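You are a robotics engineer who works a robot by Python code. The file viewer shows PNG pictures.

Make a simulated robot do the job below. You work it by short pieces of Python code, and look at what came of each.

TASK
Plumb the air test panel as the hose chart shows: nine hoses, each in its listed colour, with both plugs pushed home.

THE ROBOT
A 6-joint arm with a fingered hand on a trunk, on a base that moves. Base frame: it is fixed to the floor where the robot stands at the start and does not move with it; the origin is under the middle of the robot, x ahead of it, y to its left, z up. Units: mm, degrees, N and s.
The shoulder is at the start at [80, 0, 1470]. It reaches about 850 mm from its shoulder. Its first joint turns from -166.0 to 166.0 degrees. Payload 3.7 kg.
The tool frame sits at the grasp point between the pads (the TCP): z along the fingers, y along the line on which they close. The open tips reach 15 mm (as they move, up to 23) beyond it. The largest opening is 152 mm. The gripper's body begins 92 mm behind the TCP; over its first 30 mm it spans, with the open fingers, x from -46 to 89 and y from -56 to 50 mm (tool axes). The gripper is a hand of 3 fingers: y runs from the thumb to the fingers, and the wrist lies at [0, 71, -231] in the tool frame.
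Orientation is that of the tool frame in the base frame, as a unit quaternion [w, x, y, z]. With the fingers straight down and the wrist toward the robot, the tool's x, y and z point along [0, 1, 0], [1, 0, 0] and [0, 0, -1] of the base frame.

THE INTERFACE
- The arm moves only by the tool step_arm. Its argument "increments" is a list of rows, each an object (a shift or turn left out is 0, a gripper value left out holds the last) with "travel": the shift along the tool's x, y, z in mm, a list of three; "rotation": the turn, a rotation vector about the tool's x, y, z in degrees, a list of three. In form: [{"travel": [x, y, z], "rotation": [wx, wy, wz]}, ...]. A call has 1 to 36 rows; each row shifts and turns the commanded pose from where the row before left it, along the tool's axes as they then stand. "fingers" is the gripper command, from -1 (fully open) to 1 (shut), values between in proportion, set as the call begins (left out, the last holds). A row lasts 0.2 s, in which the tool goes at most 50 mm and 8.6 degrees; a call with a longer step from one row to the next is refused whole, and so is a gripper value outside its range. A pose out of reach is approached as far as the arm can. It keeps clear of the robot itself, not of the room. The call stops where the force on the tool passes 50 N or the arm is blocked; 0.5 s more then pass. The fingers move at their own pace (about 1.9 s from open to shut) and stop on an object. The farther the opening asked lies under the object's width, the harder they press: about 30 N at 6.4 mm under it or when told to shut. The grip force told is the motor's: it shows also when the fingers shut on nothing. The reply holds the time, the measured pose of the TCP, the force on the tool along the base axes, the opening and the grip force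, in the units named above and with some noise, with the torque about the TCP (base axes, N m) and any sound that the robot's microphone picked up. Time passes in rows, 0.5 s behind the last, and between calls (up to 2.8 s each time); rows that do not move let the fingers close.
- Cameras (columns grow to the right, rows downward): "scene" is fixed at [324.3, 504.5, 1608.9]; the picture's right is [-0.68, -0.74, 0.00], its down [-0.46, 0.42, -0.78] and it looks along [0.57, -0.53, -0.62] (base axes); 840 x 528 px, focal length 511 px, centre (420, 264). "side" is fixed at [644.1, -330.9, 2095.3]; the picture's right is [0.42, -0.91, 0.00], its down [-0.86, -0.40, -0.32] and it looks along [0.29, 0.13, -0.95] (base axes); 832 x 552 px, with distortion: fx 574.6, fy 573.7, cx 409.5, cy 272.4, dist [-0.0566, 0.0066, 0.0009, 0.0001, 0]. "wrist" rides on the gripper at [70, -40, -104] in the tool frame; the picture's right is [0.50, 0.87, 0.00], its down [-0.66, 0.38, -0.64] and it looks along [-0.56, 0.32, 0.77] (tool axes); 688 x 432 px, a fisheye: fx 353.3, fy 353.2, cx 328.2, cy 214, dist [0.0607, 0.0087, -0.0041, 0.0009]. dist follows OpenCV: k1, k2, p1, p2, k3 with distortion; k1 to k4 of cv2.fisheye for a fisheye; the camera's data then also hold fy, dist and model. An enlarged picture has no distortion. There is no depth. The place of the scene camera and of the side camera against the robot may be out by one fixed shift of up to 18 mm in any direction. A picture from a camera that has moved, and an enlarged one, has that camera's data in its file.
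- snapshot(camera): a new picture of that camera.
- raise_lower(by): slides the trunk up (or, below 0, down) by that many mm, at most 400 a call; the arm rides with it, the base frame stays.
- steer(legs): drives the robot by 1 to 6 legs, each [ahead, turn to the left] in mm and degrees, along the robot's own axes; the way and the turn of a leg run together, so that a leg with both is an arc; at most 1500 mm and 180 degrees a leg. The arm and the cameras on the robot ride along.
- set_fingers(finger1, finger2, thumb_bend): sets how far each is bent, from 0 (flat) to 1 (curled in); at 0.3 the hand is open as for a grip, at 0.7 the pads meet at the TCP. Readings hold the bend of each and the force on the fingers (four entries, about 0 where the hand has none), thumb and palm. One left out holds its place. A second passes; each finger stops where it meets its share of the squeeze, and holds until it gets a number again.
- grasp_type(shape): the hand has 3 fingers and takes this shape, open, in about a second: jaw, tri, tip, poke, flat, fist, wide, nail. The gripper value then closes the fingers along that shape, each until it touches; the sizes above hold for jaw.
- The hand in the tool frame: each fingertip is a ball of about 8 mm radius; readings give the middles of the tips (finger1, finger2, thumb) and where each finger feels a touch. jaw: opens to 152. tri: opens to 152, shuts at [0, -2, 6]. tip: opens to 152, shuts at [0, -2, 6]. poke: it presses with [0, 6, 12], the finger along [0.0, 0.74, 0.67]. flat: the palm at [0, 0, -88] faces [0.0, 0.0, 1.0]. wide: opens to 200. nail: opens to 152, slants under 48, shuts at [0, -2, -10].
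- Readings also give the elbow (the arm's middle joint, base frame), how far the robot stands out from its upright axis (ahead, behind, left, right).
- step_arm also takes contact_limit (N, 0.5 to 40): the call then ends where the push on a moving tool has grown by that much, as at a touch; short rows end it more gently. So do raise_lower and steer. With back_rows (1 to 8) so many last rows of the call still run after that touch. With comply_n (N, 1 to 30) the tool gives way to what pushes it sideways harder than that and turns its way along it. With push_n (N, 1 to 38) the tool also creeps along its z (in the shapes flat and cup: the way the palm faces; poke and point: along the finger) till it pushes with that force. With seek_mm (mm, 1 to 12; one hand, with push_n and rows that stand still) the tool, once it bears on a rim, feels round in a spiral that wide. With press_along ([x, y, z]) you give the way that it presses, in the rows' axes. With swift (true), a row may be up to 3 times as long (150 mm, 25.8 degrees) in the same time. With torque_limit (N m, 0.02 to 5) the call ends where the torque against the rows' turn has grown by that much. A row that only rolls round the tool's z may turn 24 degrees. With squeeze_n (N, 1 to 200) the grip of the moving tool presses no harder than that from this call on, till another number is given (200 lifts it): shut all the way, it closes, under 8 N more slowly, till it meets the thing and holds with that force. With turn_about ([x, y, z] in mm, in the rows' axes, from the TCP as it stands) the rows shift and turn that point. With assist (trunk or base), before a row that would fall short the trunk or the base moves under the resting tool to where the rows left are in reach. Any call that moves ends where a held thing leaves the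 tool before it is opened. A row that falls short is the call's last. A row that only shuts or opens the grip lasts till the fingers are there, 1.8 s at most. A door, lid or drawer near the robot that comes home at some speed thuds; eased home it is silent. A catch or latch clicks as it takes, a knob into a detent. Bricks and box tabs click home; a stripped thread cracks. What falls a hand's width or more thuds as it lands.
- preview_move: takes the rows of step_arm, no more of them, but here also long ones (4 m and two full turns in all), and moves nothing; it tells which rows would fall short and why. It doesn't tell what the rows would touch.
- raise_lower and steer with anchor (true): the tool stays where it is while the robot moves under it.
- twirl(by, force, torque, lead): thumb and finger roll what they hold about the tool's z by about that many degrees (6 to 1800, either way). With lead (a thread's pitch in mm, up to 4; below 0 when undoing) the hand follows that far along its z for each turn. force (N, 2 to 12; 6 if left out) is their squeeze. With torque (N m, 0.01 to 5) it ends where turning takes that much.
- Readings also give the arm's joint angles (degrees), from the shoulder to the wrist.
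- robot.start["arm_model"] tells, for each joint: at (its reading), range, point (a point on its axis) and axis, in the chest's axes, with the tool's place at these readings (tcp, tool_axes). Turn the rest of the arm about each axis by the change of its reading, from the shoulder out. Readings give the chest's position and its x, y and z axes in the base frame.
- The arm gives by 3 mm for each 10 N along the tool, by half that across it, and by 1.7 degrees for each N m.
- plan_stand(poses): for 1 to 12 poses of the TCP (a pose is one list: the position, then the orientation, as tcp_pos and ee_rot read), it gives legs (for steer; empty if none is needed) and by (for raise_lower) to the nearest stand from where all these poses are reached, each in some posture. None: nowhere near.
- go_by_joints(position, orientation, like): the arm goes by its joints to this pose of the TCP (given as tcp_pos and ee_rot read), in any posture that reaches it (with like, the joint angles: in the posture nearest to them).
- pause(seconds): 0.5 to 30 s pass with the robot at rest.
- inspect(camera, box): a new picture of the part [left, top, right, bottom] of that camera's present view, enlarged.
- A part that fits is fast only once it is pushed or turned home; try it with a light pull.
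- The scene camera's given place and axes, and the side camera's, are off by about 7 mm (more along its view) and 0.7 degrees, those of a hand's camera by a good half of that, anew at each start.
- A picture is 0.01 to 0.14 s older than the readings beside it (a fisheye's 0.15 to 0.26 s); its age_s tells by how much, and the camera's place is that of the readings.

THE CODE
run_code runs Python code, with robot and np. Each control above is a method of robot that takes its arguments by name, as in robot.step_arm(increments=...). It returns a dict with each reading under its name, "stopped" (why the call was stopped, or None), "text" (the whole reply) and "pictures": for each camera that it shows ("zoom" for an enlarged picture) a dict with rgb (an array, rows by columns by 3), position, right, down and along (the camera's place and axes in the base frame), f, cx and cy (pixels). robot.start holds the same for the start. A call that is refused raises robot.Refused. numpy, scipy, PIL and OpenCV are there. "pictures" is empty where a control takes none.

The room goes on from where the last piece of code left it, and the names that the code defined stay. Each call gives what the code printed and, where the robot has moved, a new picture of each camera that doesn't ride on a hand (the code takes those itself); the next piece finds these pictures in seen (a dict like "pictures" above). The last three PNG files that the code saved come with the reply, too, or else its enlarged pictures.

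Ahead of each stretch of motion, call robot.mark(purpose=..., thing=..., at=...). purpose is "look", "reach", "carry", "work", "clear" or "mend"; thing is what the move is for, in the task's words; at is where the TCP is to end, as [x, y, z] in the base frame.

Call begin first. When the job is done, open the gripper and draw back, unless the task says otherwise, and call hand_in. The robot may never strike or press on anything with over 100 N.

Request:
begin()

```text
The code runs in /workdir/runs/start0.
time_s: 0.0
tcp_pos: [329.1, -0.0, 798.4]
ee_rot: [0.0, 0.707, 0.707, 0.001]
ft_force: [0.4, -0.2, -0.2]
moment: [-0.02, 0.0, 0.01]
finger_gap: 151.9
finger_force: 0.0
shape: jaw
bend: [0.3, 0.3, 0.3]
finger forces: [0.0, 0.1, 0.0, 0.1, 0.1, 0.0]
fingertips: [[72.9, 42.3, 6.1], [-73.3, 42.1, 5.5], [-0.3, -84.1, 5.5]]
joint angles: [0.0, 7.5, 0.0, 66.0, 0.0, -113.5, 0.0]
elbow: [157.2, 2.1, 1135.2]
trunk travel left (down, up): [-831.0, 9.0]
robot x, y, heading: [-1.5, -1.5, -0.2]
stands out: [451.0, 268.0, 304.0, 304.0]
chest position: [0.0, -0.3, 1470.4]
chest axes: [[1.0, 0.0, 0.0], [0.0, 1.0, 0.0], [0.0, 0.0, 1.0]]
at 0 s; pictures: scene, side
```

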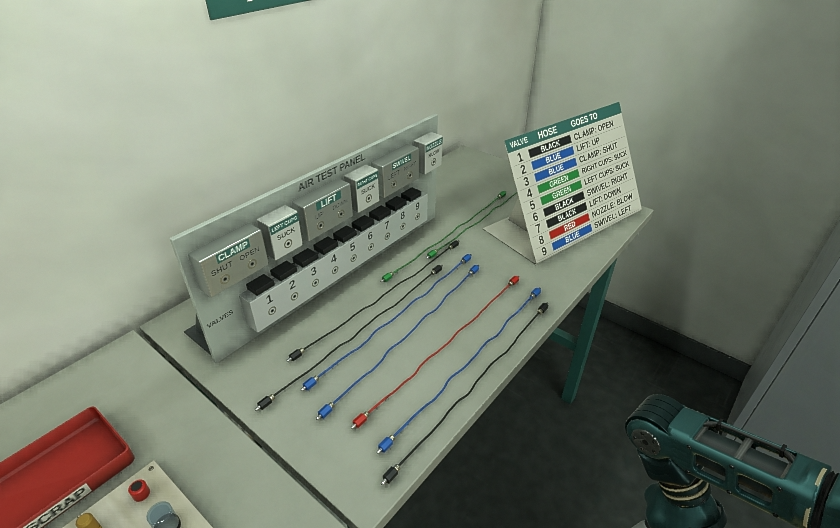

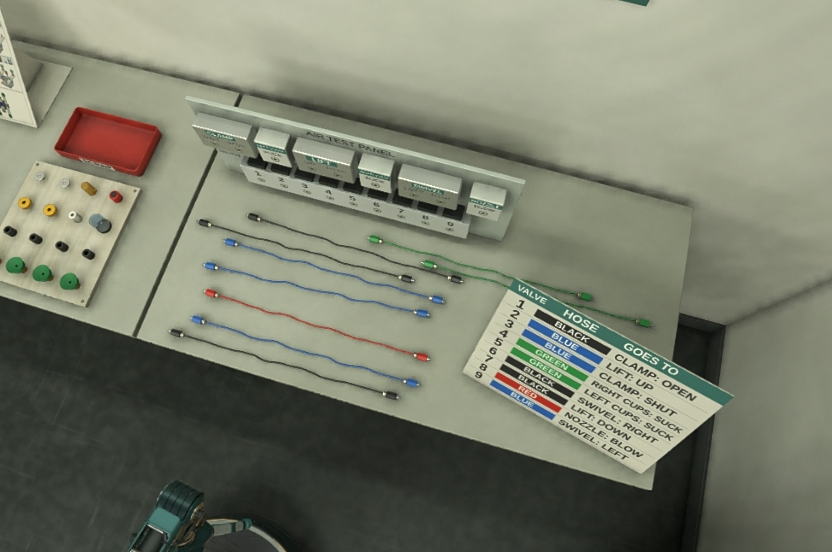

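```python
from PIL import Image
import json
print(robot.start.keys())
for k,v in robot.start.items():
    if k not in('pictures',): print(k, v)
for k,p in robot.start['pictures'].items():
    print(k,{a:(b if a!='rgb' else b.shape) for a,b in p.items()})
def sv(p,name):
    Image.fromarray(np.asarray(p['rgb']).astype(np.uint8)).save(name)
r=robot.inspect(camera='scene',box=[490,90,670,270]); sv(r['pictures']['zoom'],'chart.png')
print({a:(b if a!='rgb' else b.shape) for a,b in r['pictures']['zoom'].items()})
r=robot.inspect(camera='scene',box=[170,190,340,350]); sv(r['pictures']['zoom'],'p1.png')
r=robot.inspect(camera='scene',box=[300,110,470,280]); sv(r['pictures']['zoom'],'p2.png')
```

```text
dict_keys(['stopped', 'text', 'time_s', 'tcp_pos', 'ee_rot', 'ft_force', 'moment', 'finger_gap', 'finger_force', 'shape', 'bend', 'finger forces', 'fingertips', 'joint angles', 'elbow', 'trunk travel left (down, up)', 'robot x, y, heading', 'stands out', 'chest position', 'chest axes', 'pictures', 'arm_model'])
stopped None
text time_s: 0.0
tcp_pos: [329.1, -0.0, 798.4]
ee_rot: [0.0, 0.707, 0.707, 0.001]
ft_force: [0.4, -0.2, -0.2]
moment: [-0.02, 0.0, 0.01]
finger_gap: 151.9
finger_force: 0.0
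shape: jaw
bend: [0.3, 0.3, 0.3]
finger forces: [0.0, 0.1, 0.0, 0.1, 0.1, 0.0]
fingertips: [[72.9, 42.3, 6.1], [-73.3, 42.1, 5.5], [-0.3, -84.1, 5.5]]
joint angles: [0.0, 7.5, 0.0, 66.0, 0.0, -113.5, 0.0]
elbow: [157.2, 2.1, 1135.2]
trunk travel left (down, up): [-831.0, 9.0]
robot x, y, heading: [-1.5, -1.5, -0.2]
stands out: [451.0, 268.0, 304.0, 304.0]
chest position: [0.0, -0.3, 1470.4]
chest axes: [[1.0, 0.0, 0.0], [0.0, 1.0, 0.0], [0.0, 0.0, 1.0]]
time_s 0.0
tcp_pos [329.1, -0.0, 798.4]
ee_rot [0.0, 0.707, 0.707, 0.001]
ft_force [0.4, -0.2, -0.2]
moment [-0.02, 0.0, 0.01]
finger_gap 151.9
finger_force 0.0
shape jaw
bend [0.3, 0.3, 0.3]
finger forces [0.0, 0.1, 0.0, 0.1, 0.1, 0.0]
fingertips [[72.9, 42.3, 6.1], [-73.3, 42.1, 5.5], [-0.3, -84.1, 5.5]]
joint angles [0.0, 7.5, 0.0, 66.0, 0.0, -113.5, 0.0]
elbow [157.2, 2.1, 1135.2]
trunk travel left (down, up) [-831.0, 9.0]
robot x, y, heading [-1.5, -1.5, -0.2]
stands out [451.0, 268.0, 304.0, 304.0]
chest position [0.0, -0.3, 1470.4]
chest axes [[1.0, 0.0, 0.0], [0.0, 1.0, 0.0], [0.0, 0.0, 1.0]]
arm_model {'at': [0.01, 7.51, 0.0, 66.04, 0.01, -113.55, 0.03], 'range': [[-164.0, 164.0], [-66.0, 124.0], [0.0, 0.0], [2.0, 147.0], [-164.0, 164.0], [-115.0, 55.0], [-172.0, 172.0]], 'point': [[80.0, 0.0, 98.3], [80.0, 0.0, 0.1], [93.4, 0.0, -101.5], [159.4, 0.0, -333.7], [229.8, 0.0, -391.1], [400.4, 0.0, -441.5], [355.4, 0.0, -495.1]], 'axis': [[0.0, 0.0, -1.0], [-0.0001, -1.0, 0.0], [0.0, 0.0, 0.0], [-0.0001, -1.0, 0.0], [0.9591, -0.0001, -0.2832], [-0.0002, -1.0, -0.0001], [-0.6428, 0.0002, -0.7661]], 'slides': [False, False, False, False, False, False, False], 'tcp': [329.7, 0.0, -672.0], 'tool_axes': [[0.0005, 1.0, -0.0002], [1.0, -0.0005, 0.0], [0.0, -0.0002, -1.0]]}
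scene {'position': array([ 324.3,  504.5, 1608.9]), 'right': array([-0.6768, -0.7362,  0.    ]), 'down': array([-0.4599,  0.4228, -0.7809]), 'along': array([ 0.5749, -0.5285, -0.6247]), 'f': 510.9, 'cx': 420.0, 'cy': 264.0, 'age_s': 0.03, 'rgb': (528, 840, 3)}
wrist {'position': array([289. ,  70.4, 903.9]), 'right': array([8.665e-01, 4.991e-01, 6.000e-04]), 'down': array([ 0.3815, -0.6632,  0.644 ]), 'along': array([ 0.3219, -0.5577, -0.765 ]), 'f': 353.3, 'cx': 328.2, 'cy': 214.0, 'fy': 353.2, 'dist': array([ 0.0607,  0.0087, -0.0041,  0.0009]), 'model': 'fisheye', 'age_s': 0.158, 'rgb': (432, 688, 3)}
side {'position': array([ 644.1, -330.9, 2095.3]), 'right': array([ 0.4175, -0.9087,  0.    ]), 'down': array([-0.8614, -0.3958, -0.3185]), 'along': array([ 0.2894,  0.133 , -0.9479]), 'f': 574.6, 'cx': 409.5, 'cy': 272.4, 'fy': 573.7, 'dist': array([-0.0566,  0.0066,  0.0009,  0.0001,  0.    ]), 'model': 'radial', 'age_s': 0.043, 'rgb': (552, 832, 3)}
{'position': array([ 324.3,  504.5, 1608.9]), 'right': array([-0.6768, -0.7362,  0.    ]), 'down': array([-0.4599,  0.4228, -0.7809]), 'along': array([ 0.5749, -0.5285, -0.6247]), 'f': 1498.5, 'cx': -49.3, 'cy': 510.4, 'age_s': 0.03, 'rgb': (528, 840, 3)}
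at 0 s; pictures: chart.png, p1.png, p2.png
```

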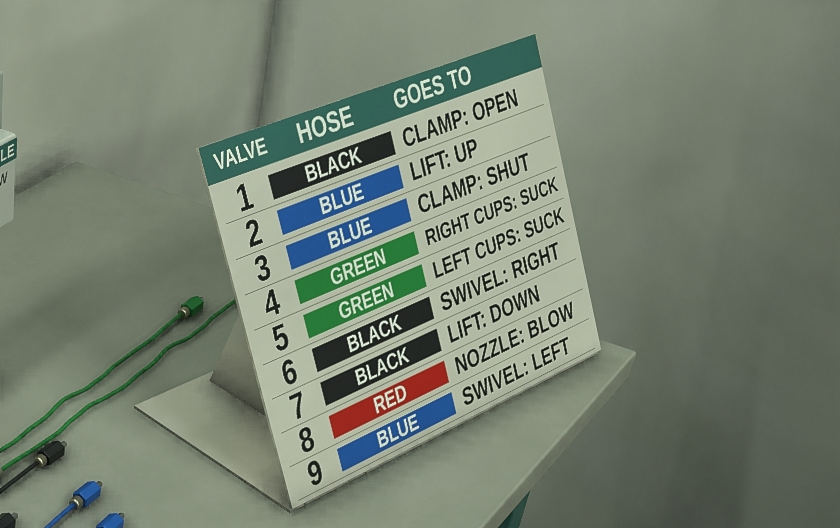

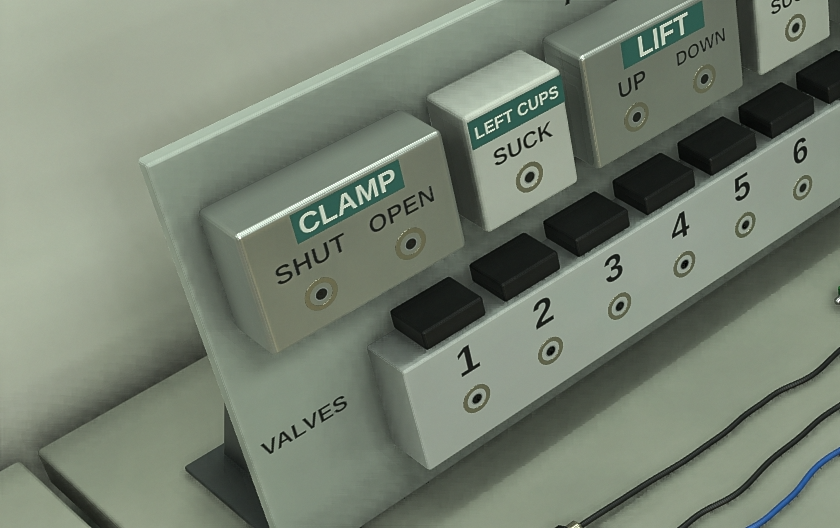

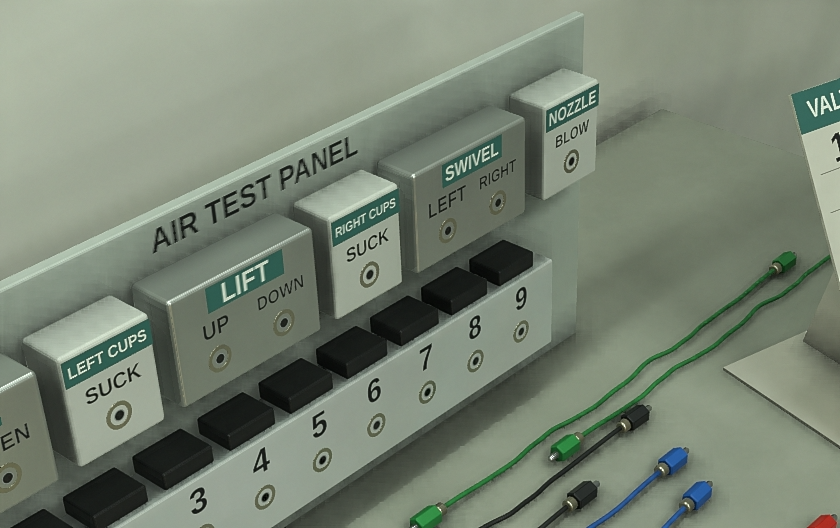

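```python
Z={}
def zoom(cam,box,name=None):
    r=robot.inspect(camera=cam,box=[int(b) for b in box]); p=r['pictures']['zoom']
    if name: sv(p,name+'.png'); Z[name]=p
    return p
zoom('scene',[320,400,440,500],'a1')
zoom('scene',[240,330,360,430],'a2')
zoom('side',[160,200,300,345],'a3')
```

```text
at 0 s; pictures: a1.png, a2.png, a3.png
```

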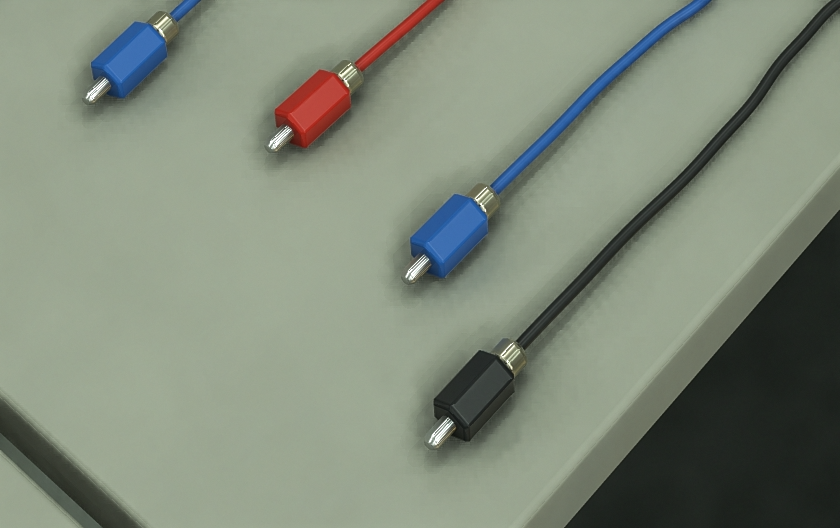

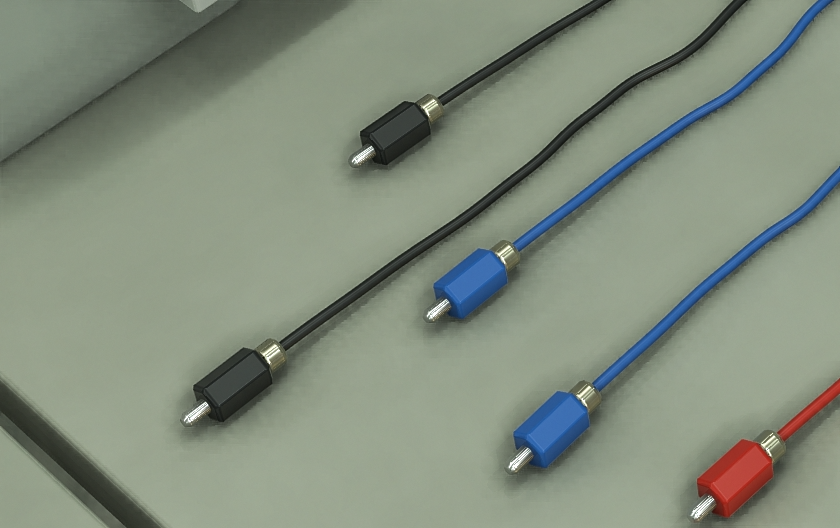

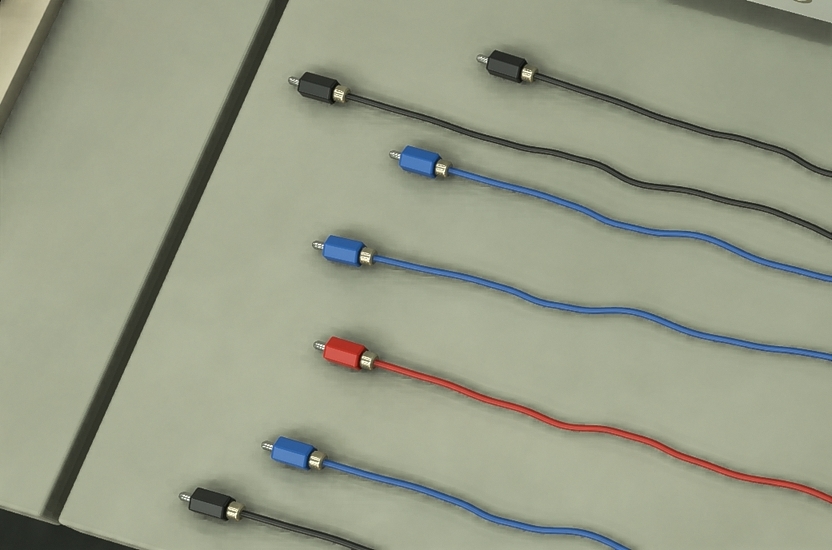

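```python
zoom('side',[185,95,325,200],'b1')
zoom('side',[290,120,430,225],'b2')
zoom('side',[390,145,530,250],'b3')
```

```text
at 0 s; pictures: b1.png, b2.png, b3.png
```

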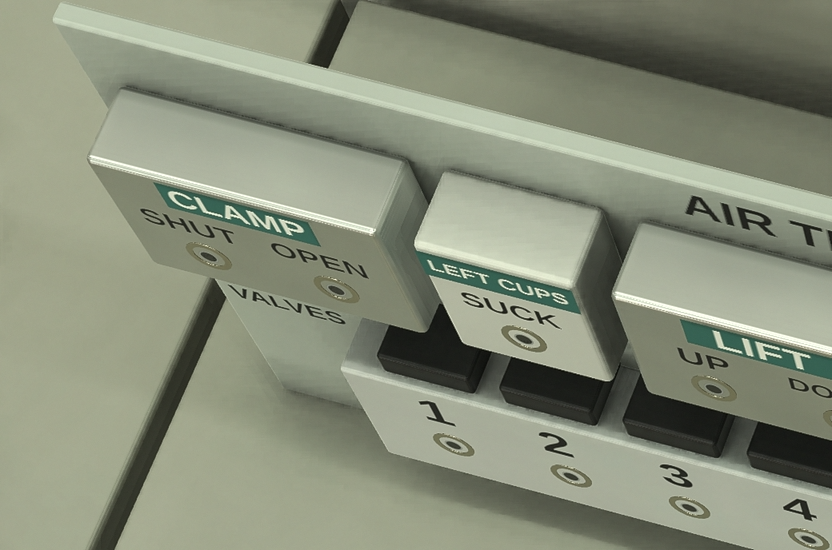

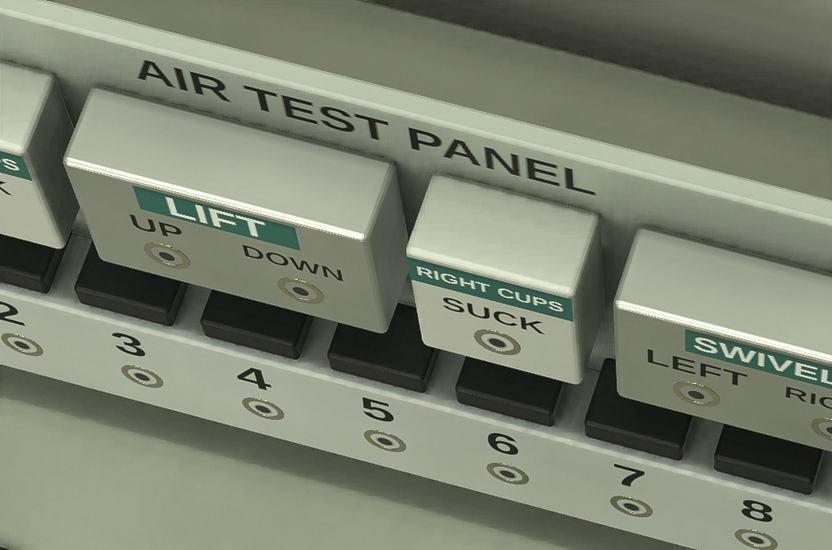

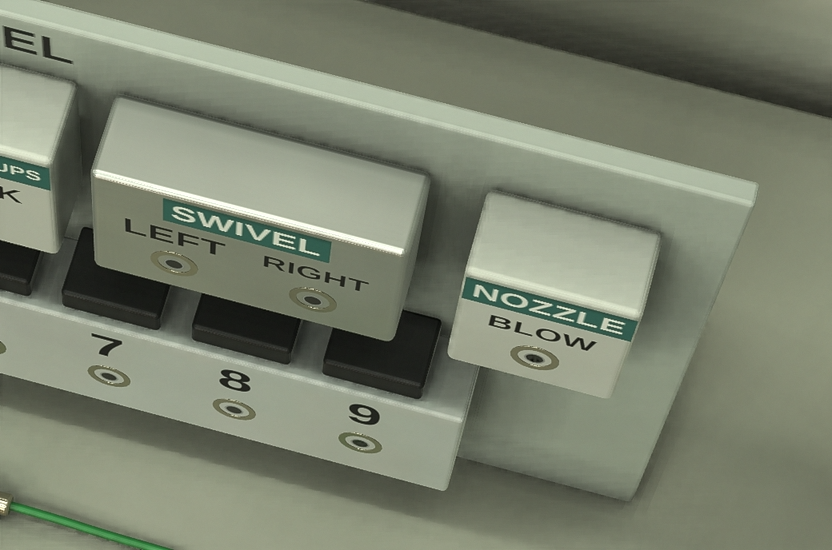

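```python
import cv2
from scipy.spatial.transform import Rotation as Rot
from scipy.optimize import least_squares
np.set_printoptions(precision=2,suppress=True,linewidth=160)
def camR(p): return np.array([p['right'],p['down'],p['along']]).T  # cam->base
def norm_xy(p,uv):
    u,v=uv
    fx=p['f']; fy=p.get('fy',fx)
    m=p.get('model')
    if m is None or p.get('dist') is None: return np.array([(u-p['cx'])/fx,(v-p['cy'])/fy])
    K=np.array([[fx,0,p['cx']],[0,fy,p['cy']],[0,0,1.]])
    pt=np.array([[[u,v]]],float)
    if m=='fisheye': return cv2.fisheye.undistortPoints(pt,K,np.array(p['dist'],float))[0,0]
    return cv2.undistortPoints(pt,K,np.array(p['dist'],float))[0,0]
def ray(p,uv):
    x,y=norm_xy(p,uv); d=camR(p)@np.array([x,y,1.]); return np.array(p['position'],float), d/np.linalg.norm(d)
def proj(p,X):
    X=np.atleast_2d(np.array(X,float))
    c=(X-p['position'])@np.linalg.inv(camR(p)).T
    fx=p['f']; fy=p.get('fy',fx); m=p.get('model')
    x=c[:,0]/c[:,2]; y=c[:,1]/c[:,2]
    if m=='fisheye':
        r=np.hypot(c[:,0],c[:,1]); th=np.arctan2(r,c[:,2]); k=p['dist']
        thd=th*(1+k[0]*th**2+k[1]*th**4+k[2]*th**6+k[3]*th**8)
        x=thd*c[:,0]/np.maximum(r,1e-9); y=thd*c[:,1]/np.maximum(r,1e-9)
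    elif m=='radial':
        k1,k2,p1,p2,k3=p['dist']; r2=x*x+y*y; g=1+k1*r2+k2*r2**2+k3*r2**3
        x,y=x*g+2*p1*x*y+p2*(r2+2*x*x), y*g+p1*(r2+2*y*y)+2*p2*x*y
    o=np.stack([fx*x+p['cx'],fy*y+p['cy']],1)
    return o[0] if len(o)==1 else o
def tri(rays):
    A=np.zeros((3,3));b=np.zeros(3)
    for o,d in rays:
        M=np.eye(3)-np.outer(d,d);A+=M;b+=M@o
    X=np.linalg.solve(A,b)
    e=[np.linalg.norm(np.cross(X-o,d)) for o,d in rays]
    return X,max(e)
pS1=robot.inspect(camera='scene',box=[170,190,340,350])['pictures']['zoom']
pS2=robot.inspect(camera='scene',box=[300,110,470,280])['pictures']['zoom']
obs0={
'SHUT':((pS1,(321,293)),(Z['b1'],(208,255))),
'OPEN':((pS1,(411,243)),(Z['b1'],(337,290))),
'LCUP':((pS1,(530,177)),(Z['b1'],(524,339))),
'UP':((pS1,(637,117)),(Z['b1'],(714,388))),
'DOWN':((pS1,(704,79)),(Z['b2'],(301,291))),
'RCUP':((pS2,(370,274)),(Z['b2'],(497,342))),
'LEFT':((pS2,(448,230)),(Z['b3'],(174,264))),
'RIGHT':((pS2,(498,202)),(Z['b3'],(313,300))),
'BLOW':((pS2,(571,161)),(Z['b3'],(535,358))),
'1':((pS1,(477,398)),(Z['b1'],(453,445))),
'2':((pS1,(551,351)),(Z['b1'],(571,476))),
'3':((pS1,(620,306)),(Z['b1'],(689,507))),
'4':((pS1,(684,264)),(Z['b2'],(263,408))),
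'5':((pS1,(745,225)),(Z['b2'],(385,441))),
'6':((pS1,(803,187)),(Z['b2'],(508,474))),
'7':((pS2,(427,391)),(Z['b3'],(109,376))),
'8':((pS2,(475,360)),(Z['b3'],(234,409))),
'9':((pS2,(521,331)),(Z['b3'],(360,443))),
}
P0={}
for k,o in obs0.items():
    X,e=tri([ray(*a) for a in o]); P0[k]=X; print(k,X,round(e,2))
pl={'k1':((Z['a1'],(432,444)),(Z['a3'],(181,496))),'b':((Z['a1'],(410,279)),(Z['a3'],(263,446))),'r':((Z['a1'],(272,148)),(Z['a3'],(315,345))),'b2':((Z['a2'],(513,468)),(Z['a3'],(314,245))),'b3':((Z['a2'],(431,317)),(Z['a3'],(391,155))),'k2':((Z['a2'],(187,421)),(Z['a3'],(290,80))),'k3':((Z['a2'],(355,162)),(Z['a3'],(478,59)))}
for k,o in pl.items():
    X,e=tri([ray(*a) for a in o]); print(k,X,round(e,2))
```

```text
SHUT [1047.34  302.63 1046.21] 7.7
OPEN [1055.39  247.41 1044.97] 7.92
LCUP [1067.07  167.77 1043.61] 8.71
UP [1079.23   87.94 1042.19] 9.42
DOWN [1087.67   33.07 1040.97] 9.49
RCUP [1099.22  -47.16 1040.4 ] 10.28
LEFT [1111.41 -127.47 1038.72] 10.56
RIGHT [1119.98 -182.83 1037.49] 10.98
BLOW [1133.72 -270.48 1035.28] 11.43
1 [1058.88  231.87  916.98] 8.4
2 [1067.27  176.88  915.5 ] 9.01
3 [1075.39  121.91  914.99] 9.48
4 [1084.03   66.97  913.81] 9.68
5 [1092.21   11.8   912.47] 10.02
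6 [1100.09  -43.73  912.25] 10.38
7 [1108.57  -98.77  911.55] 10.54
8 [1117.04 -153.99  910.33] 10.94
9 [1125.21 -209.49  908.86] 11.43
k1 [669.21 274.91 845.43] 6.14
b [715.29 246.39 845.84] 6.48
r [782.01 250.33 846.17] 6.92
b2 [836.85 283.47 847.27] 7.0
b3 [907.72 270.42 847.3 ] 7.42
k2 [925.37 353.72 848.16] 7.07
k3 [986.79 253.28 847.39] 7.89
at 0 s; pictures: 011_zoom.png, 012_zoom.png
```

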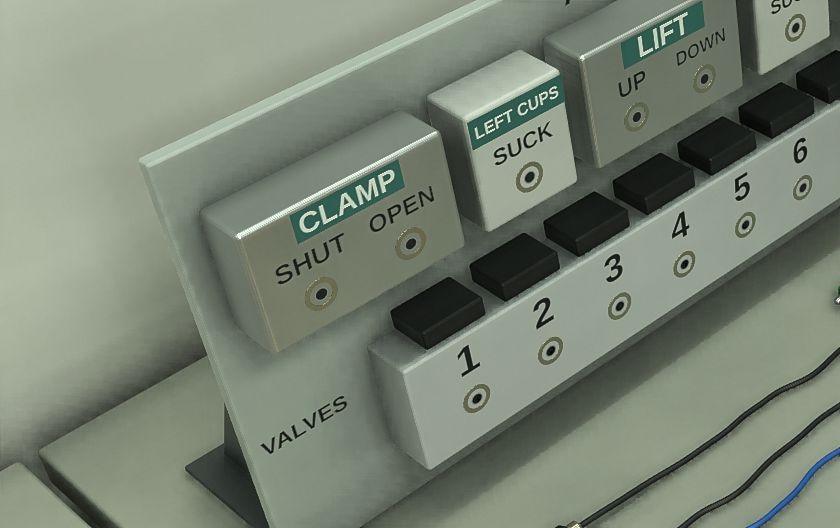

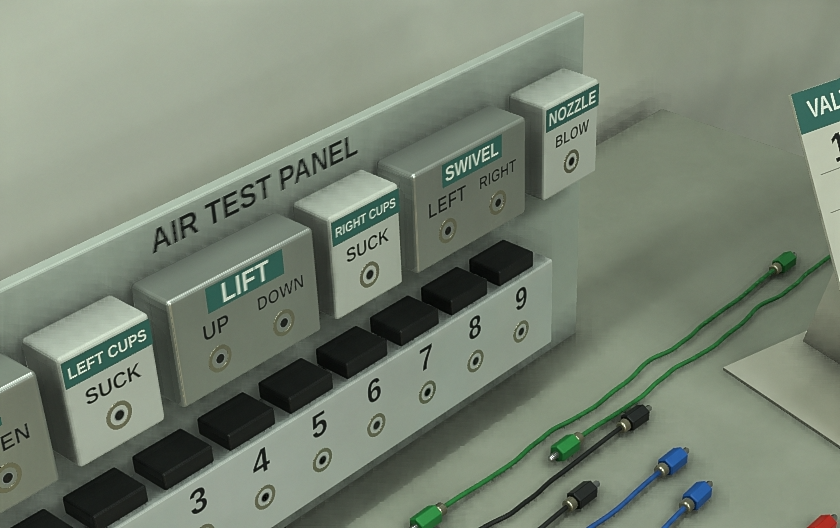

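```python
r=robot.snapshot(camera='wrist'); p=r['pictures']['wrist']
Image.fromarray(p['rgb']).resize((1376,864),Image.LANCZOS).save('w0.png')
zoom('scene',[600,370,840,528],'c1')
zoom('side',[100,460,320,552],'c2')
print([m for m in dir(robot) if not m.startswith('_')])
```

```text
['Refused', 'start']
at 0 s; pictures: w0.png, c1.png, c2.png
```

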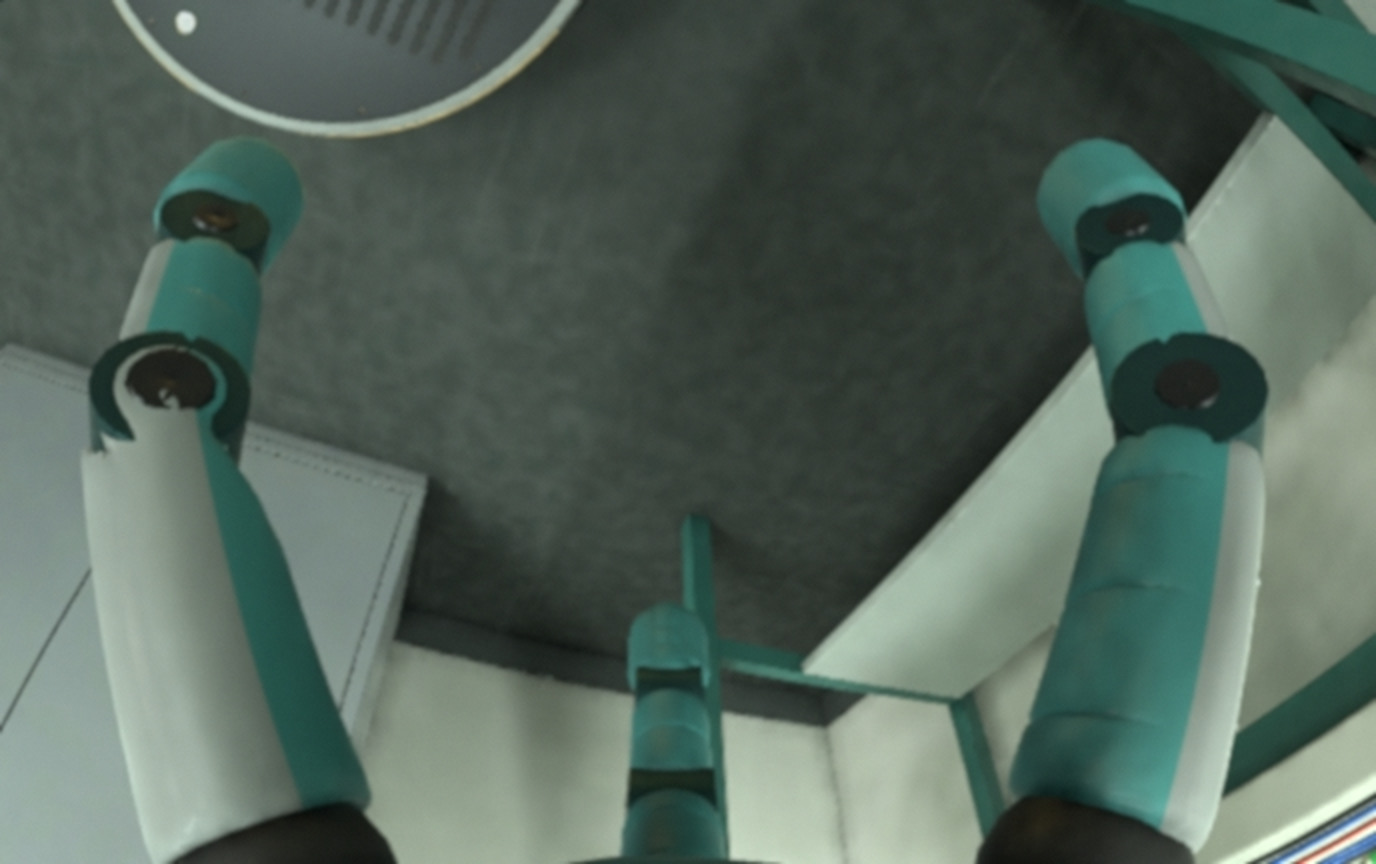

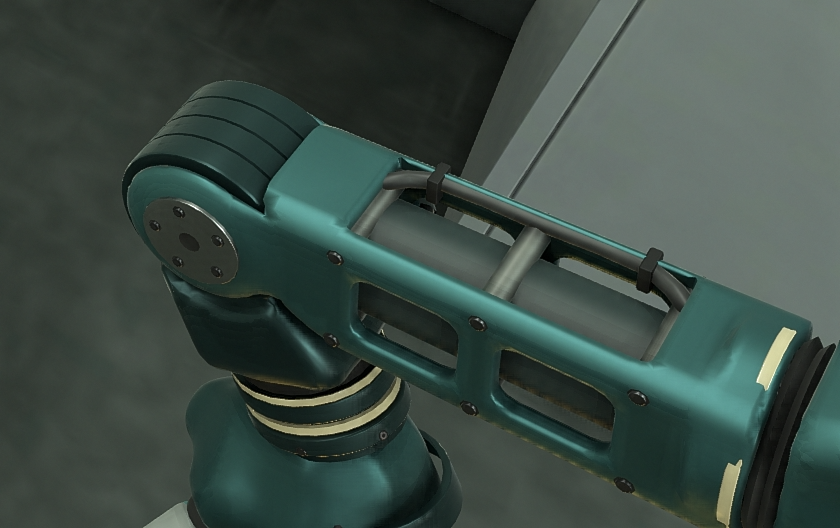

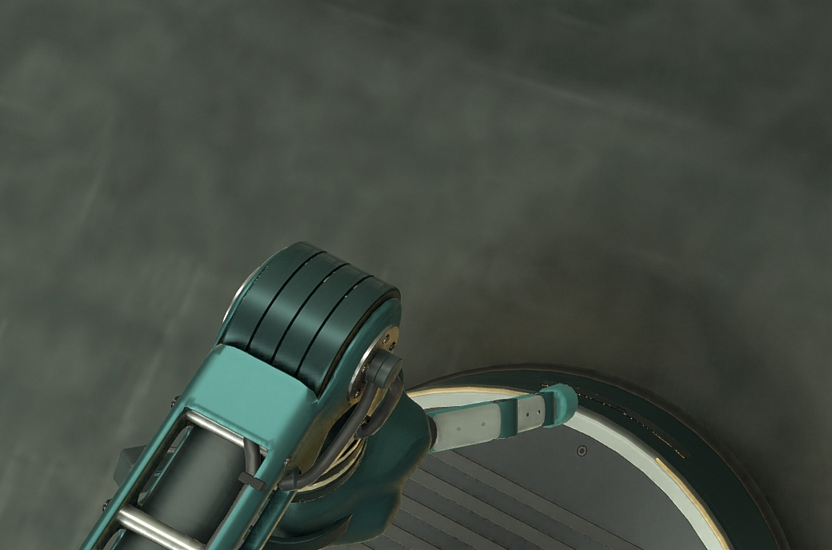

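```python
def zc(cam,X,name,up=1,half=None):
    p0=robot.start['pictures'][cam]
    u,v=proj(p0,X)
    W,H=p0['rgb'].shape[1],p0['rgb'].shape[0]
    w=W/12;h=H/12
    p=zoom(cam,[round(u-w),round(v-h),round(u+w),round(v+h)])
    Z[name]=p
    return p
def crop(p,c,half,name,scale=4):
    u,v=int(round(c[0])),int(round(c[1]))
    x0=max(0,u-half[0]);y0=max(0,v-half[1])
    im=p['rgb'][y0:v+half[1],x0:u+half[0]]
    im=cv2.resize(im,None,fx=scale,fy=scale,interpolation=cv2.INTER_CUBIC)
    if name: Image.fromarray(im).save(name+'.png')
    return im,(x0,y0,scale)
X=[785,232,846]
p1=zc('scene',X,'r_sc');p2=zc('side',X,'r_si')
print(p1['f'],p2['f'])
print(crop(p1,proj(p1,X),(110,90),'d1',5)[1],crop(p2,proj(p2,X),(110,90),'d2',5)[1])
pw=robot.start['pictures']['wrist']
def T_of(r):
    q=r['ee_rot']; T=np.eye(4); T[:3,:3]=Rot.from_quat([q[1],q[2],q[3],q[0]]).as_matrix(); T[:3,3]=r['tcp_pos']; return T
T0=T_of(robot.start)
def toolray(p,uv,T):
    o,d=ray(p,uv); return T[:3,:3].T@(o-T[:3,3]),T[:3,:3].T@d
print(toolray(pw,(328,214),T0))
for nm,uv in {'dip':(213,217),'pip':(172,378),'tiptop':(240,138),'tipL':(190,160),'tipR':(302,190),'base_in':(368,800),'base_out':(160,860)}.items():
    o,d=toolray(pw,(uv[0]/2,uv[1]/2),T0)
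    for xx in (0,8):
        t=(xx-o[0])/d[0]; print(nm,xx,o+t*d)
```

```text
3065.2 3362.5
(309, 174, 5) (311, 185, 5)
(array([  70.55,  -39.95, -105.46]), array([-0.56,  0.32,  0.76]))
dip 0 [  0.   -84.56  -4.94]
dip 8 [  8.   -79.51 -16.34]
pip 0 [  0.   -70.83 -41.36]
pip 8 [  8.   -67.33 -48.63]
tiptop 0 [  0.   -95.06  23.88]
tiptop 8 [  8.   -88.81   9.21]
tipL 0 [  0.   -97.51   8.67]
tipL 8 [  8.   -90.98  -4.27]
tipR 0 [  0.   -76.5   14.94]
tipR 8 [  8.   -72.35   1.28]
base_in 0 [  0.   -31.19 -83.02]
base_in 8 [  8.   -32.18 -85.56]
base_out 0 [  0.   -47.77 -94.3 ]
base_out 8 [  8.   -46.88 -95.57]
at 0 s; pictures: d1.png, d2.png
```

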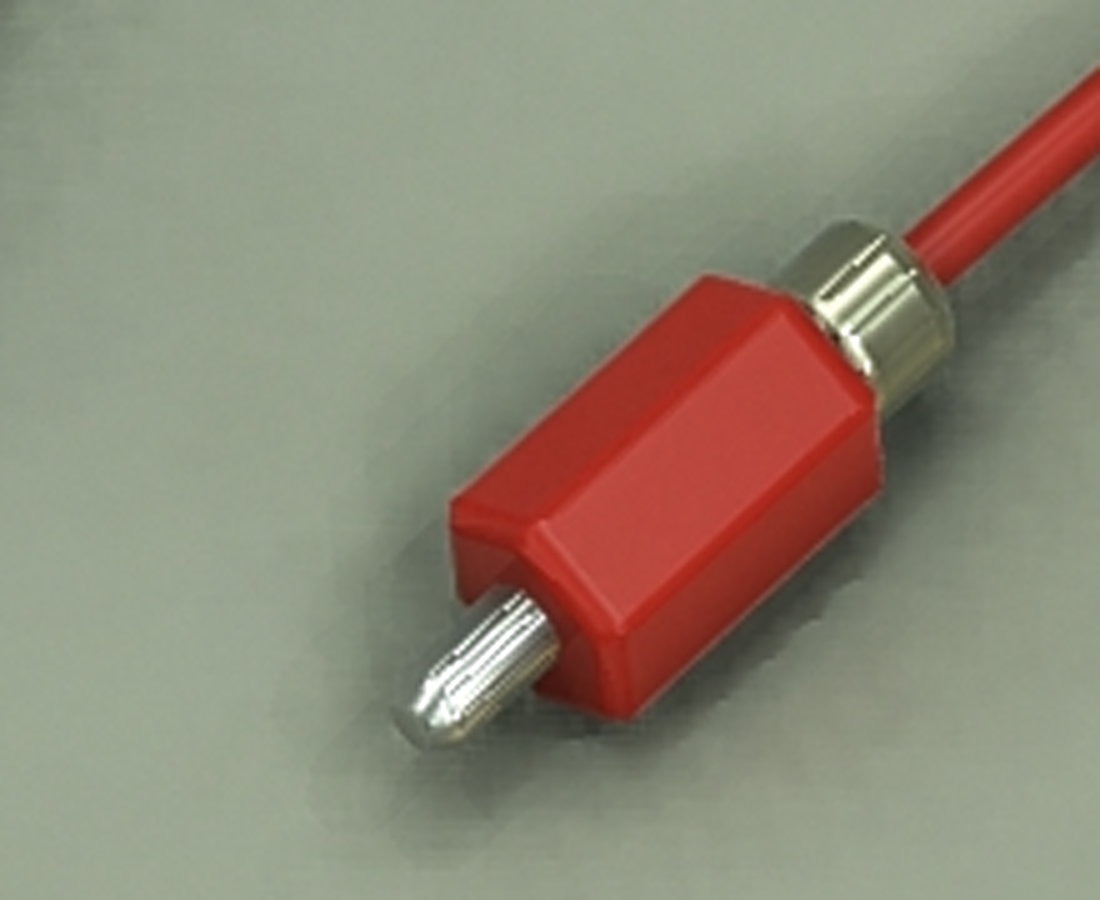

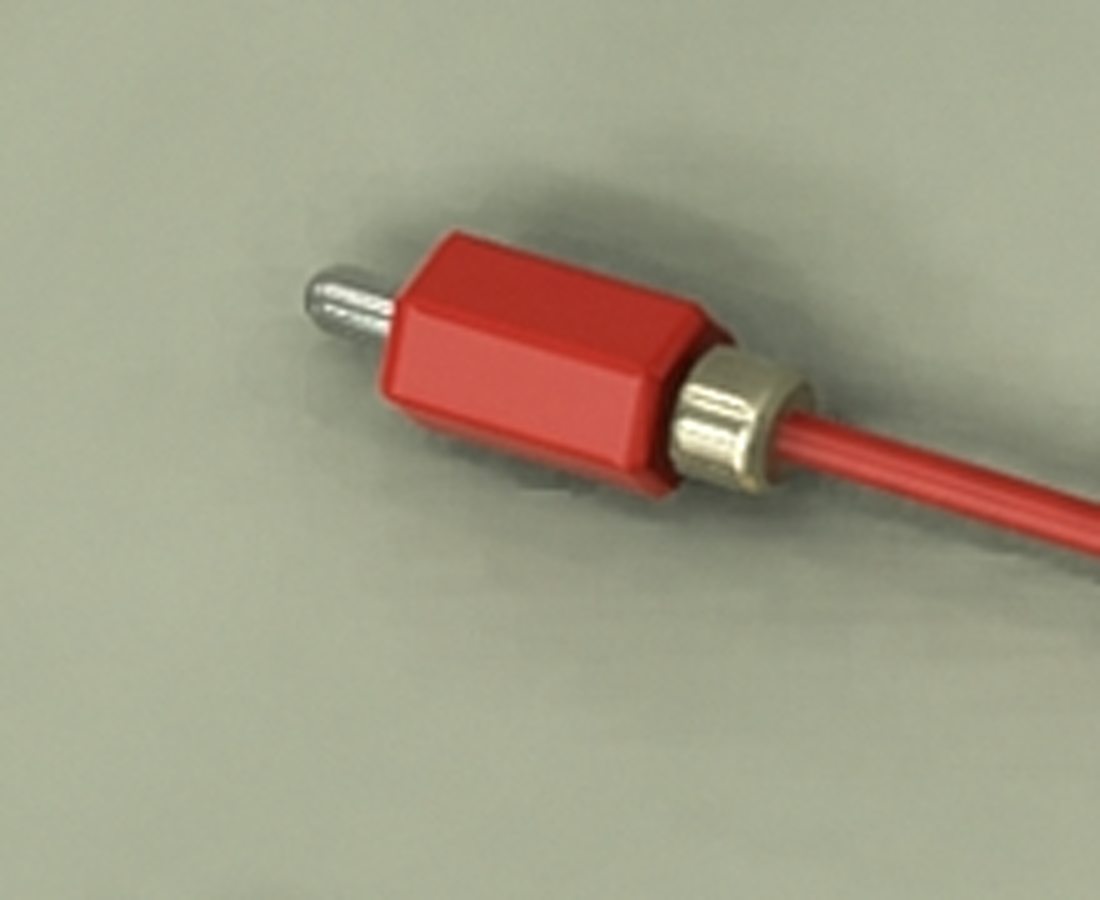

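```python
def zpx(cam,uv):
    p0=robot.start['pictures'][cam]
    W,H=p0['rgb'].shape[1],p0['rgb'].shape[0]
    w=W/12;h=H/12
    u=min(max(uv[0],w),W-w);v=min(max(uv[1],h),H-h)
    return zoom(cam,[round(u-w),round(v-h),round(u+w),round(v+h)])
def dark_centre(p,uv,rad=7):
    g=p['rgb'].astype(float).mean(2)
    u,v=uv
    for it in range(4):
        x0,y0=int(round(u))-rad,int(round(v))-rad
        w=g[y0:y0+2*rad+1,x0:x0+2*rad+1]
        lo=np.percentile(w,3);hi=np.percentile(w,75)
        m=np.clip(((lo+hi)/2-w)/((hi-lo)*0.4)+0.5,0,1)
        n,lab=cv2.connectedComponents((m>0.5).astype(np.uint8))
        yy,xx=np.mgrid[0:2*rad+1,0:2*rad+1]
        iy,ix=np.unravel_index(np.argmin(cv2.GaussianBlur(w,(0,0),1.5)),w.shape)
        mk=cv2.dilate((lab==lab[iy,ix]).astype(np.uint8),np.ones((3,3)))*m
        u,v=x0+(mk*xx).sum()/mk.sum(),y0+(mk*yy).sum()/mk.sum()
    return np.array([u,v])
OBS={}  # name -> {cam: normalised xy}
tiles=[]
for k,o in obs0.items():
    OBS[k]={}
    for cam,(pz,uv) in zip(('scene','side'),o):
        oo,d=ray(pz,uv); X=oo+1000*d
        p=zpx(cam,proj(robot.start['pictures'][cam],X))
        c=dark_centre(p,proj(p,X),rad=11)
        OBS[k][cam]=norm_xy(p,c)
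        im,(x0,y0,s)=crop(p,c,(36,36),None,2)
        cv2.drawMarker(im,(int((c[0]-x0+.5)*s),int((c[1]-y0+.5)*s)),(255,0,0),cv2.MARKER_CROSS,8,1)
        tiles.append(im)
def mosaic(tiles,n,name):
    h=max(t.shape[0] for t in tiles);w=max(t.shape[1] for t in tiles)
    rows=(len(tiles)+n-1)//n
    M=np.zeros((rows*h,n*w,3),np.uint8)
    for i,t in enumerate(tiles): M[i//n*h:i//n*h+t.shape[0],i%n*w:i%n*w+t.shape[1]]=t
    Image.fromarray(M).save(name+'.png')
mosaic(tiles,8,'m1')
zoom('side',[350,225,490,410],'e1')
zoom('side',[480,250,700,400],'e2')
```

```text
at 0 s; pictures: m1.png, e1.png, e2.png
```

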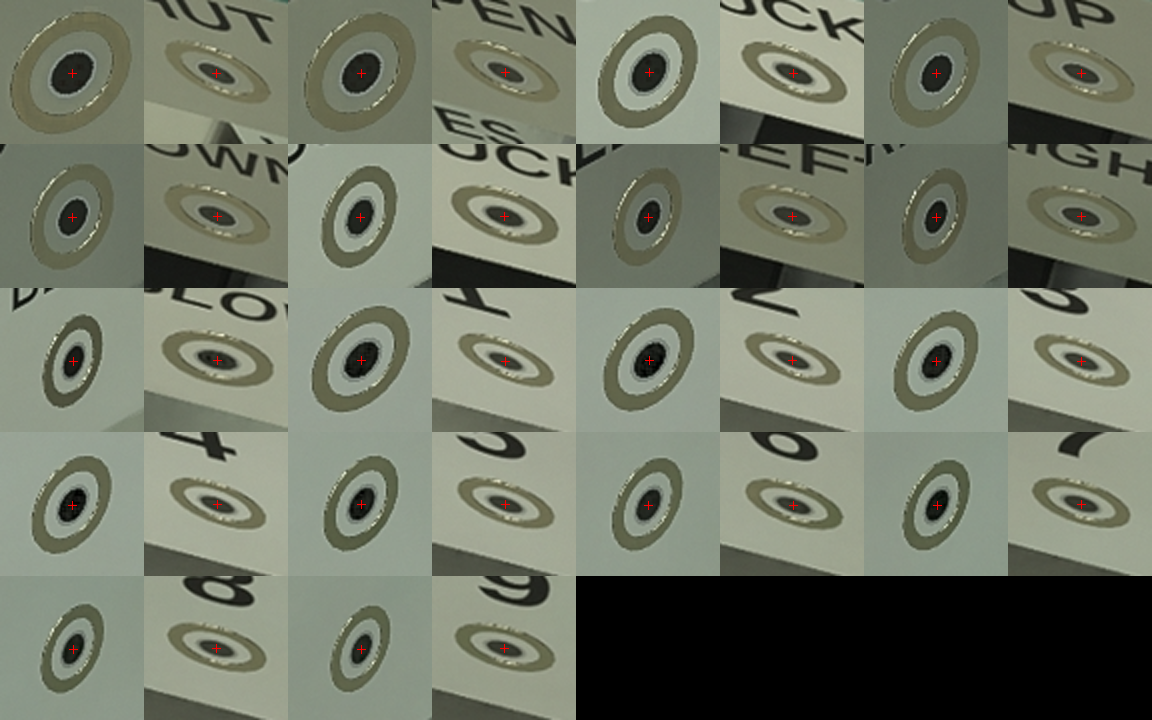

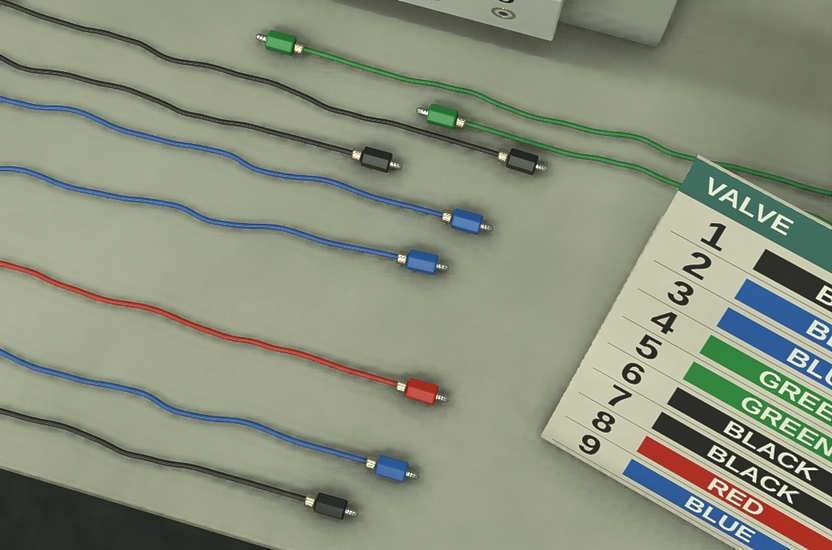

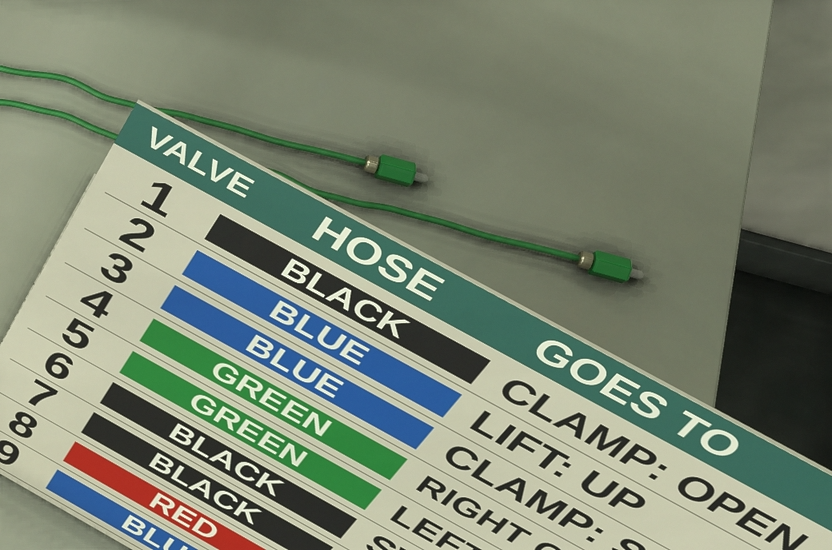

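```python
def plane_pt(p,uv,z):
    o,d=ray(p,uv); return o+d*(z-o[2])/d[2]
ps=robot.start['pictures']['side']; pc=robot.start['pictures']['scene']
init={'k1L':((176,333),(390,476)),'k1R':((391,395),(543,308)),'b1L':((198,320),(385,444)),'b1R':((412,382),(536,292)),
'rL':((211,293),(359,421)),'rR':((422,357),(514,280)),'b2L':((210,266),(325,411)),'b2R':((423,313),(474,269)),
'b3L':((231,243),(310,384)),'b3R':((438,299),(466,258)),'k2L':((205,223),(264,403)),'k2R':((407,278),(436,269)),
'k3L':((254,217),(295,355)),'k3R':((456,279),(454,244)),'g1L':((375,239),(386,277)),'g1R':((586,296),(503,194)),'g2L':((429,264),(431,254)),'g2R':((645,323),None)}
def colmask(rgb,col):
    f=rgb.astype(float); R,G,B=f[...,0],f[...,1],f[...,2]; s=R+G+B+1e-6
    if col=='r': m=(R/s-0.42)/0.08+0.5
    elif col=='b': m=((B-R)/s-0.13)/0.1+0.5
    elif col=='g': m=((G-(R+B)/2)/s-0.15)/0.08+0.5
    else: m=(78-G)/20+0.5
    return np.clip(m,0,1)
def plug_blob(p,uv,col,k=7,rad=70):
    m=colmask(p['rgb'],col)
    b=(m>0.5).astype(np.uint8)
    b=cv2.morphologyEx(b,cv2.MORPH_CLOSE,np.ones((3,3),np.uint8))
    b=cv2.morphologyEx(b,cv2.MORPH_OPEN,cv2.getStructuringElement(cv2.MORPH_ELLIPSE,(2*k+1,2*k+1)))
    n,lab,st,ce=cv2.connectedComponentsWithStats(b)
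    i=1+np.argmin(np.linalg.norm(ce[1:]-np.array(uv),axis=1))
    mk=(lab==i).astype(np.uint8)
    mk=cv2.dilate(mk,np.ones((7,7),np.uint8))&(m>0.5)
    hull=cv2.convexHull(np.argwhere(mk)[:,::-1].astype(np.int32))
    M=cv2.moments(hull); return np.array([M['m10']/M['m00'],M['m01']/M['m00']]),hull
tiles=[];PZ={}
for k,(us,uc) in init.items():
    OBS[k]={}
    for cam,uv in (('side',us),('scene',uc)):
        if uv is None: continue
        p0=robot.start['pictures'][cam]
        p=zpx(cam,uv); o,d=ray(p0,uv)
        c,hull=plug_blob(p,proj(p,o+1000*d),k[0],k=7)
        PZ[k,cam]=(p,c,hull)
        OBS[k][cam]=norm_xy(p,c)
        q=dict(p);q['rgb']=p['rgb'].copy();cv2.polylines(q['rgb'],[hull],True,(255,255,0),1)
        im,_=crop(q,c,(72,60),None,1); tiles.append(im)
mosaic(tiles,8,'m1')
```

```text
at 0 s; pictures: m1.png
```

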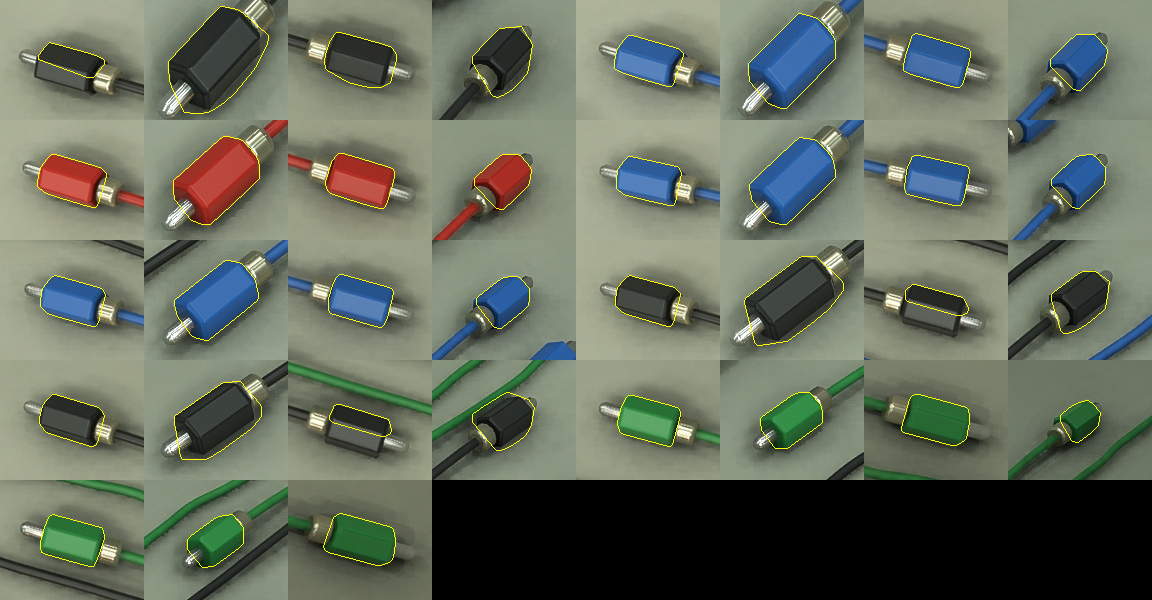

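```python
UP=['SHUT','OPEN','LCUP','UP','DOWN','RCUP','LEFT','RIGHT','BLOW']; VAL=[str(i) for i in range(1,10)]
PLG=[k for k in init if k[0]!='k' and k!='g2R']
def orth(R):
    U,_,Vt=np.linalg.svd(R); return U@Vt
CAM0={c:(orth(camR(robot.start['pictures'][c])),np.array(robot.start['pictures'][c]['position'])) for c in('scene','side')}
def unpack(x):
    cams={}
    for i,c in enumerate(('scene','side')):
        R,t=CAM0[c]; cams[c]=(Rot.from_rotvec(np.radians(x[6*i:6*i+3])).as_matrix()@R,t+x[6*i+3:6*i+6])
    ox,oy,yaw,zv,zu,pitch,du,zt=x[12:20]
    n=np.array([np.cos(np.radians(yaw)),np.sin(np.radians(yaw)),0]); l=np.array([-n[1],n[0],0])
    P={}
    for i,k in enumerate(VAL): P[k]=np.array([ox,oy,zv])+l*pitch*(4-i)
    for i,k in enumerate(UP): P[k]=np.array([ox,oy,zu])+l*x[20+i]+n*du
    for i,k in enumerate(PLG): P[k]=np.array([x[29+2*i],x[30+2*i],zt])
    return cams,P
def resid(x):
    cams,P=unpack(x); r=[]
    for k,X in P.items():
        for c,xy in OBS[k].items():
            R,t=cams[c]; v=R.T@(X-t); r+=list((v[:2]/v[2]-xy)*3200/(0.5 if k in UP+VAL else 1.0))
    r+=list(x[0:3]/0.5)+list(x[6:9]/0.5)+list((x[3:6]-x[9:12])/7)+list((x[3:6]+x[9:12])/2/10)
    return np.array(r)
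x0=np.r_[np.zeros(12),1092,12,8.5,912,1041,56,0,846,[290,235,155,75,20,-60,-140,-195,-285],np.concatenate([plane_pt(ps,init[k][0],846)[:2] for k in PLG])]
s=least_squares(resid,x0); xb=s.x
print(np.sqrt((s.fun[:-12]**2).mean()),xb[:12],xb[12:29])
cams,P=unpack(xb)
for k in P: print(k,P[k])
cov=np.linalg.inv(s.jac.T@s.jac); print(np.sqrt(np.diag(cov))[:20])
```

```text
0.39258465212367233 [-0.79 -0.6   0.35  0.4  -0.63 -1.34 -0.2   0.41 -0.32 -0.4   0.63  1.34] [1086.55    6.52    8.27  929.75 1055.     55.12   -0.36  862.21  292.69  237.6   157.49   77.37   22.23  -58.   -138.14 -193.3  -280.6 ]
1 [1054.82  224.71  929.75]
2 [1062.76  170.17  929.75]
3 [1070.69  115.62  929.75]
4 [1078.62   61.07  929.75]
5 [1086.55    6.52  929.75]
6 [1094.48  -48.03  929.75]
7 [1102.41 -102.57  929.75]
8 [1110.34 -157.12  929.75]
9 [1118.27 -211.67  929.75]
SHUT [1044.08  296.12 1055.  ]
OPEN [1052.01  241.6  1055.  ]
LCUP [1063.54  162.32 1055.  ]
UP [1075.06   83.04 1055.  ]
DOWN [1083.     28.47 1055.  ]
RCUP [1094.54  -50.93 1055.  ]
LEFT [1106.07 -130.23 1055.  ]
RIGHT [1114.01 -184.82 1055.  ]
BLOW [1126.57 -271.21 1055.  ]
b1L [717.44 220.24 862.21]
b1R [ 788.19 -270.5   862.21]
rL [782.83 223.69 862.21]
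rR [ 847.73 -267.56  862.21]
b2L [838.43 257.28 862.21]
b2R [ 936.61 -228.67  862.21]
b3L [907.83 244.13 862.21]
b3R [ 978.93 -246.41  862.21]
g1L [1051.71  -56.49  862.21]
g1R [1122.28 -547.84  862.21]
g2L [1047.92 -195.46  862.21]
[ 0.04  0.1   0.28 10.28 10.44 10.16  0.08  0.13  0.28 10.28 10.44 10.16 11.21 10.47  0.29 12.01 11.53  0.39  0.31 12.29]
at 0 s; pictures: none, as the robot has not moved
```

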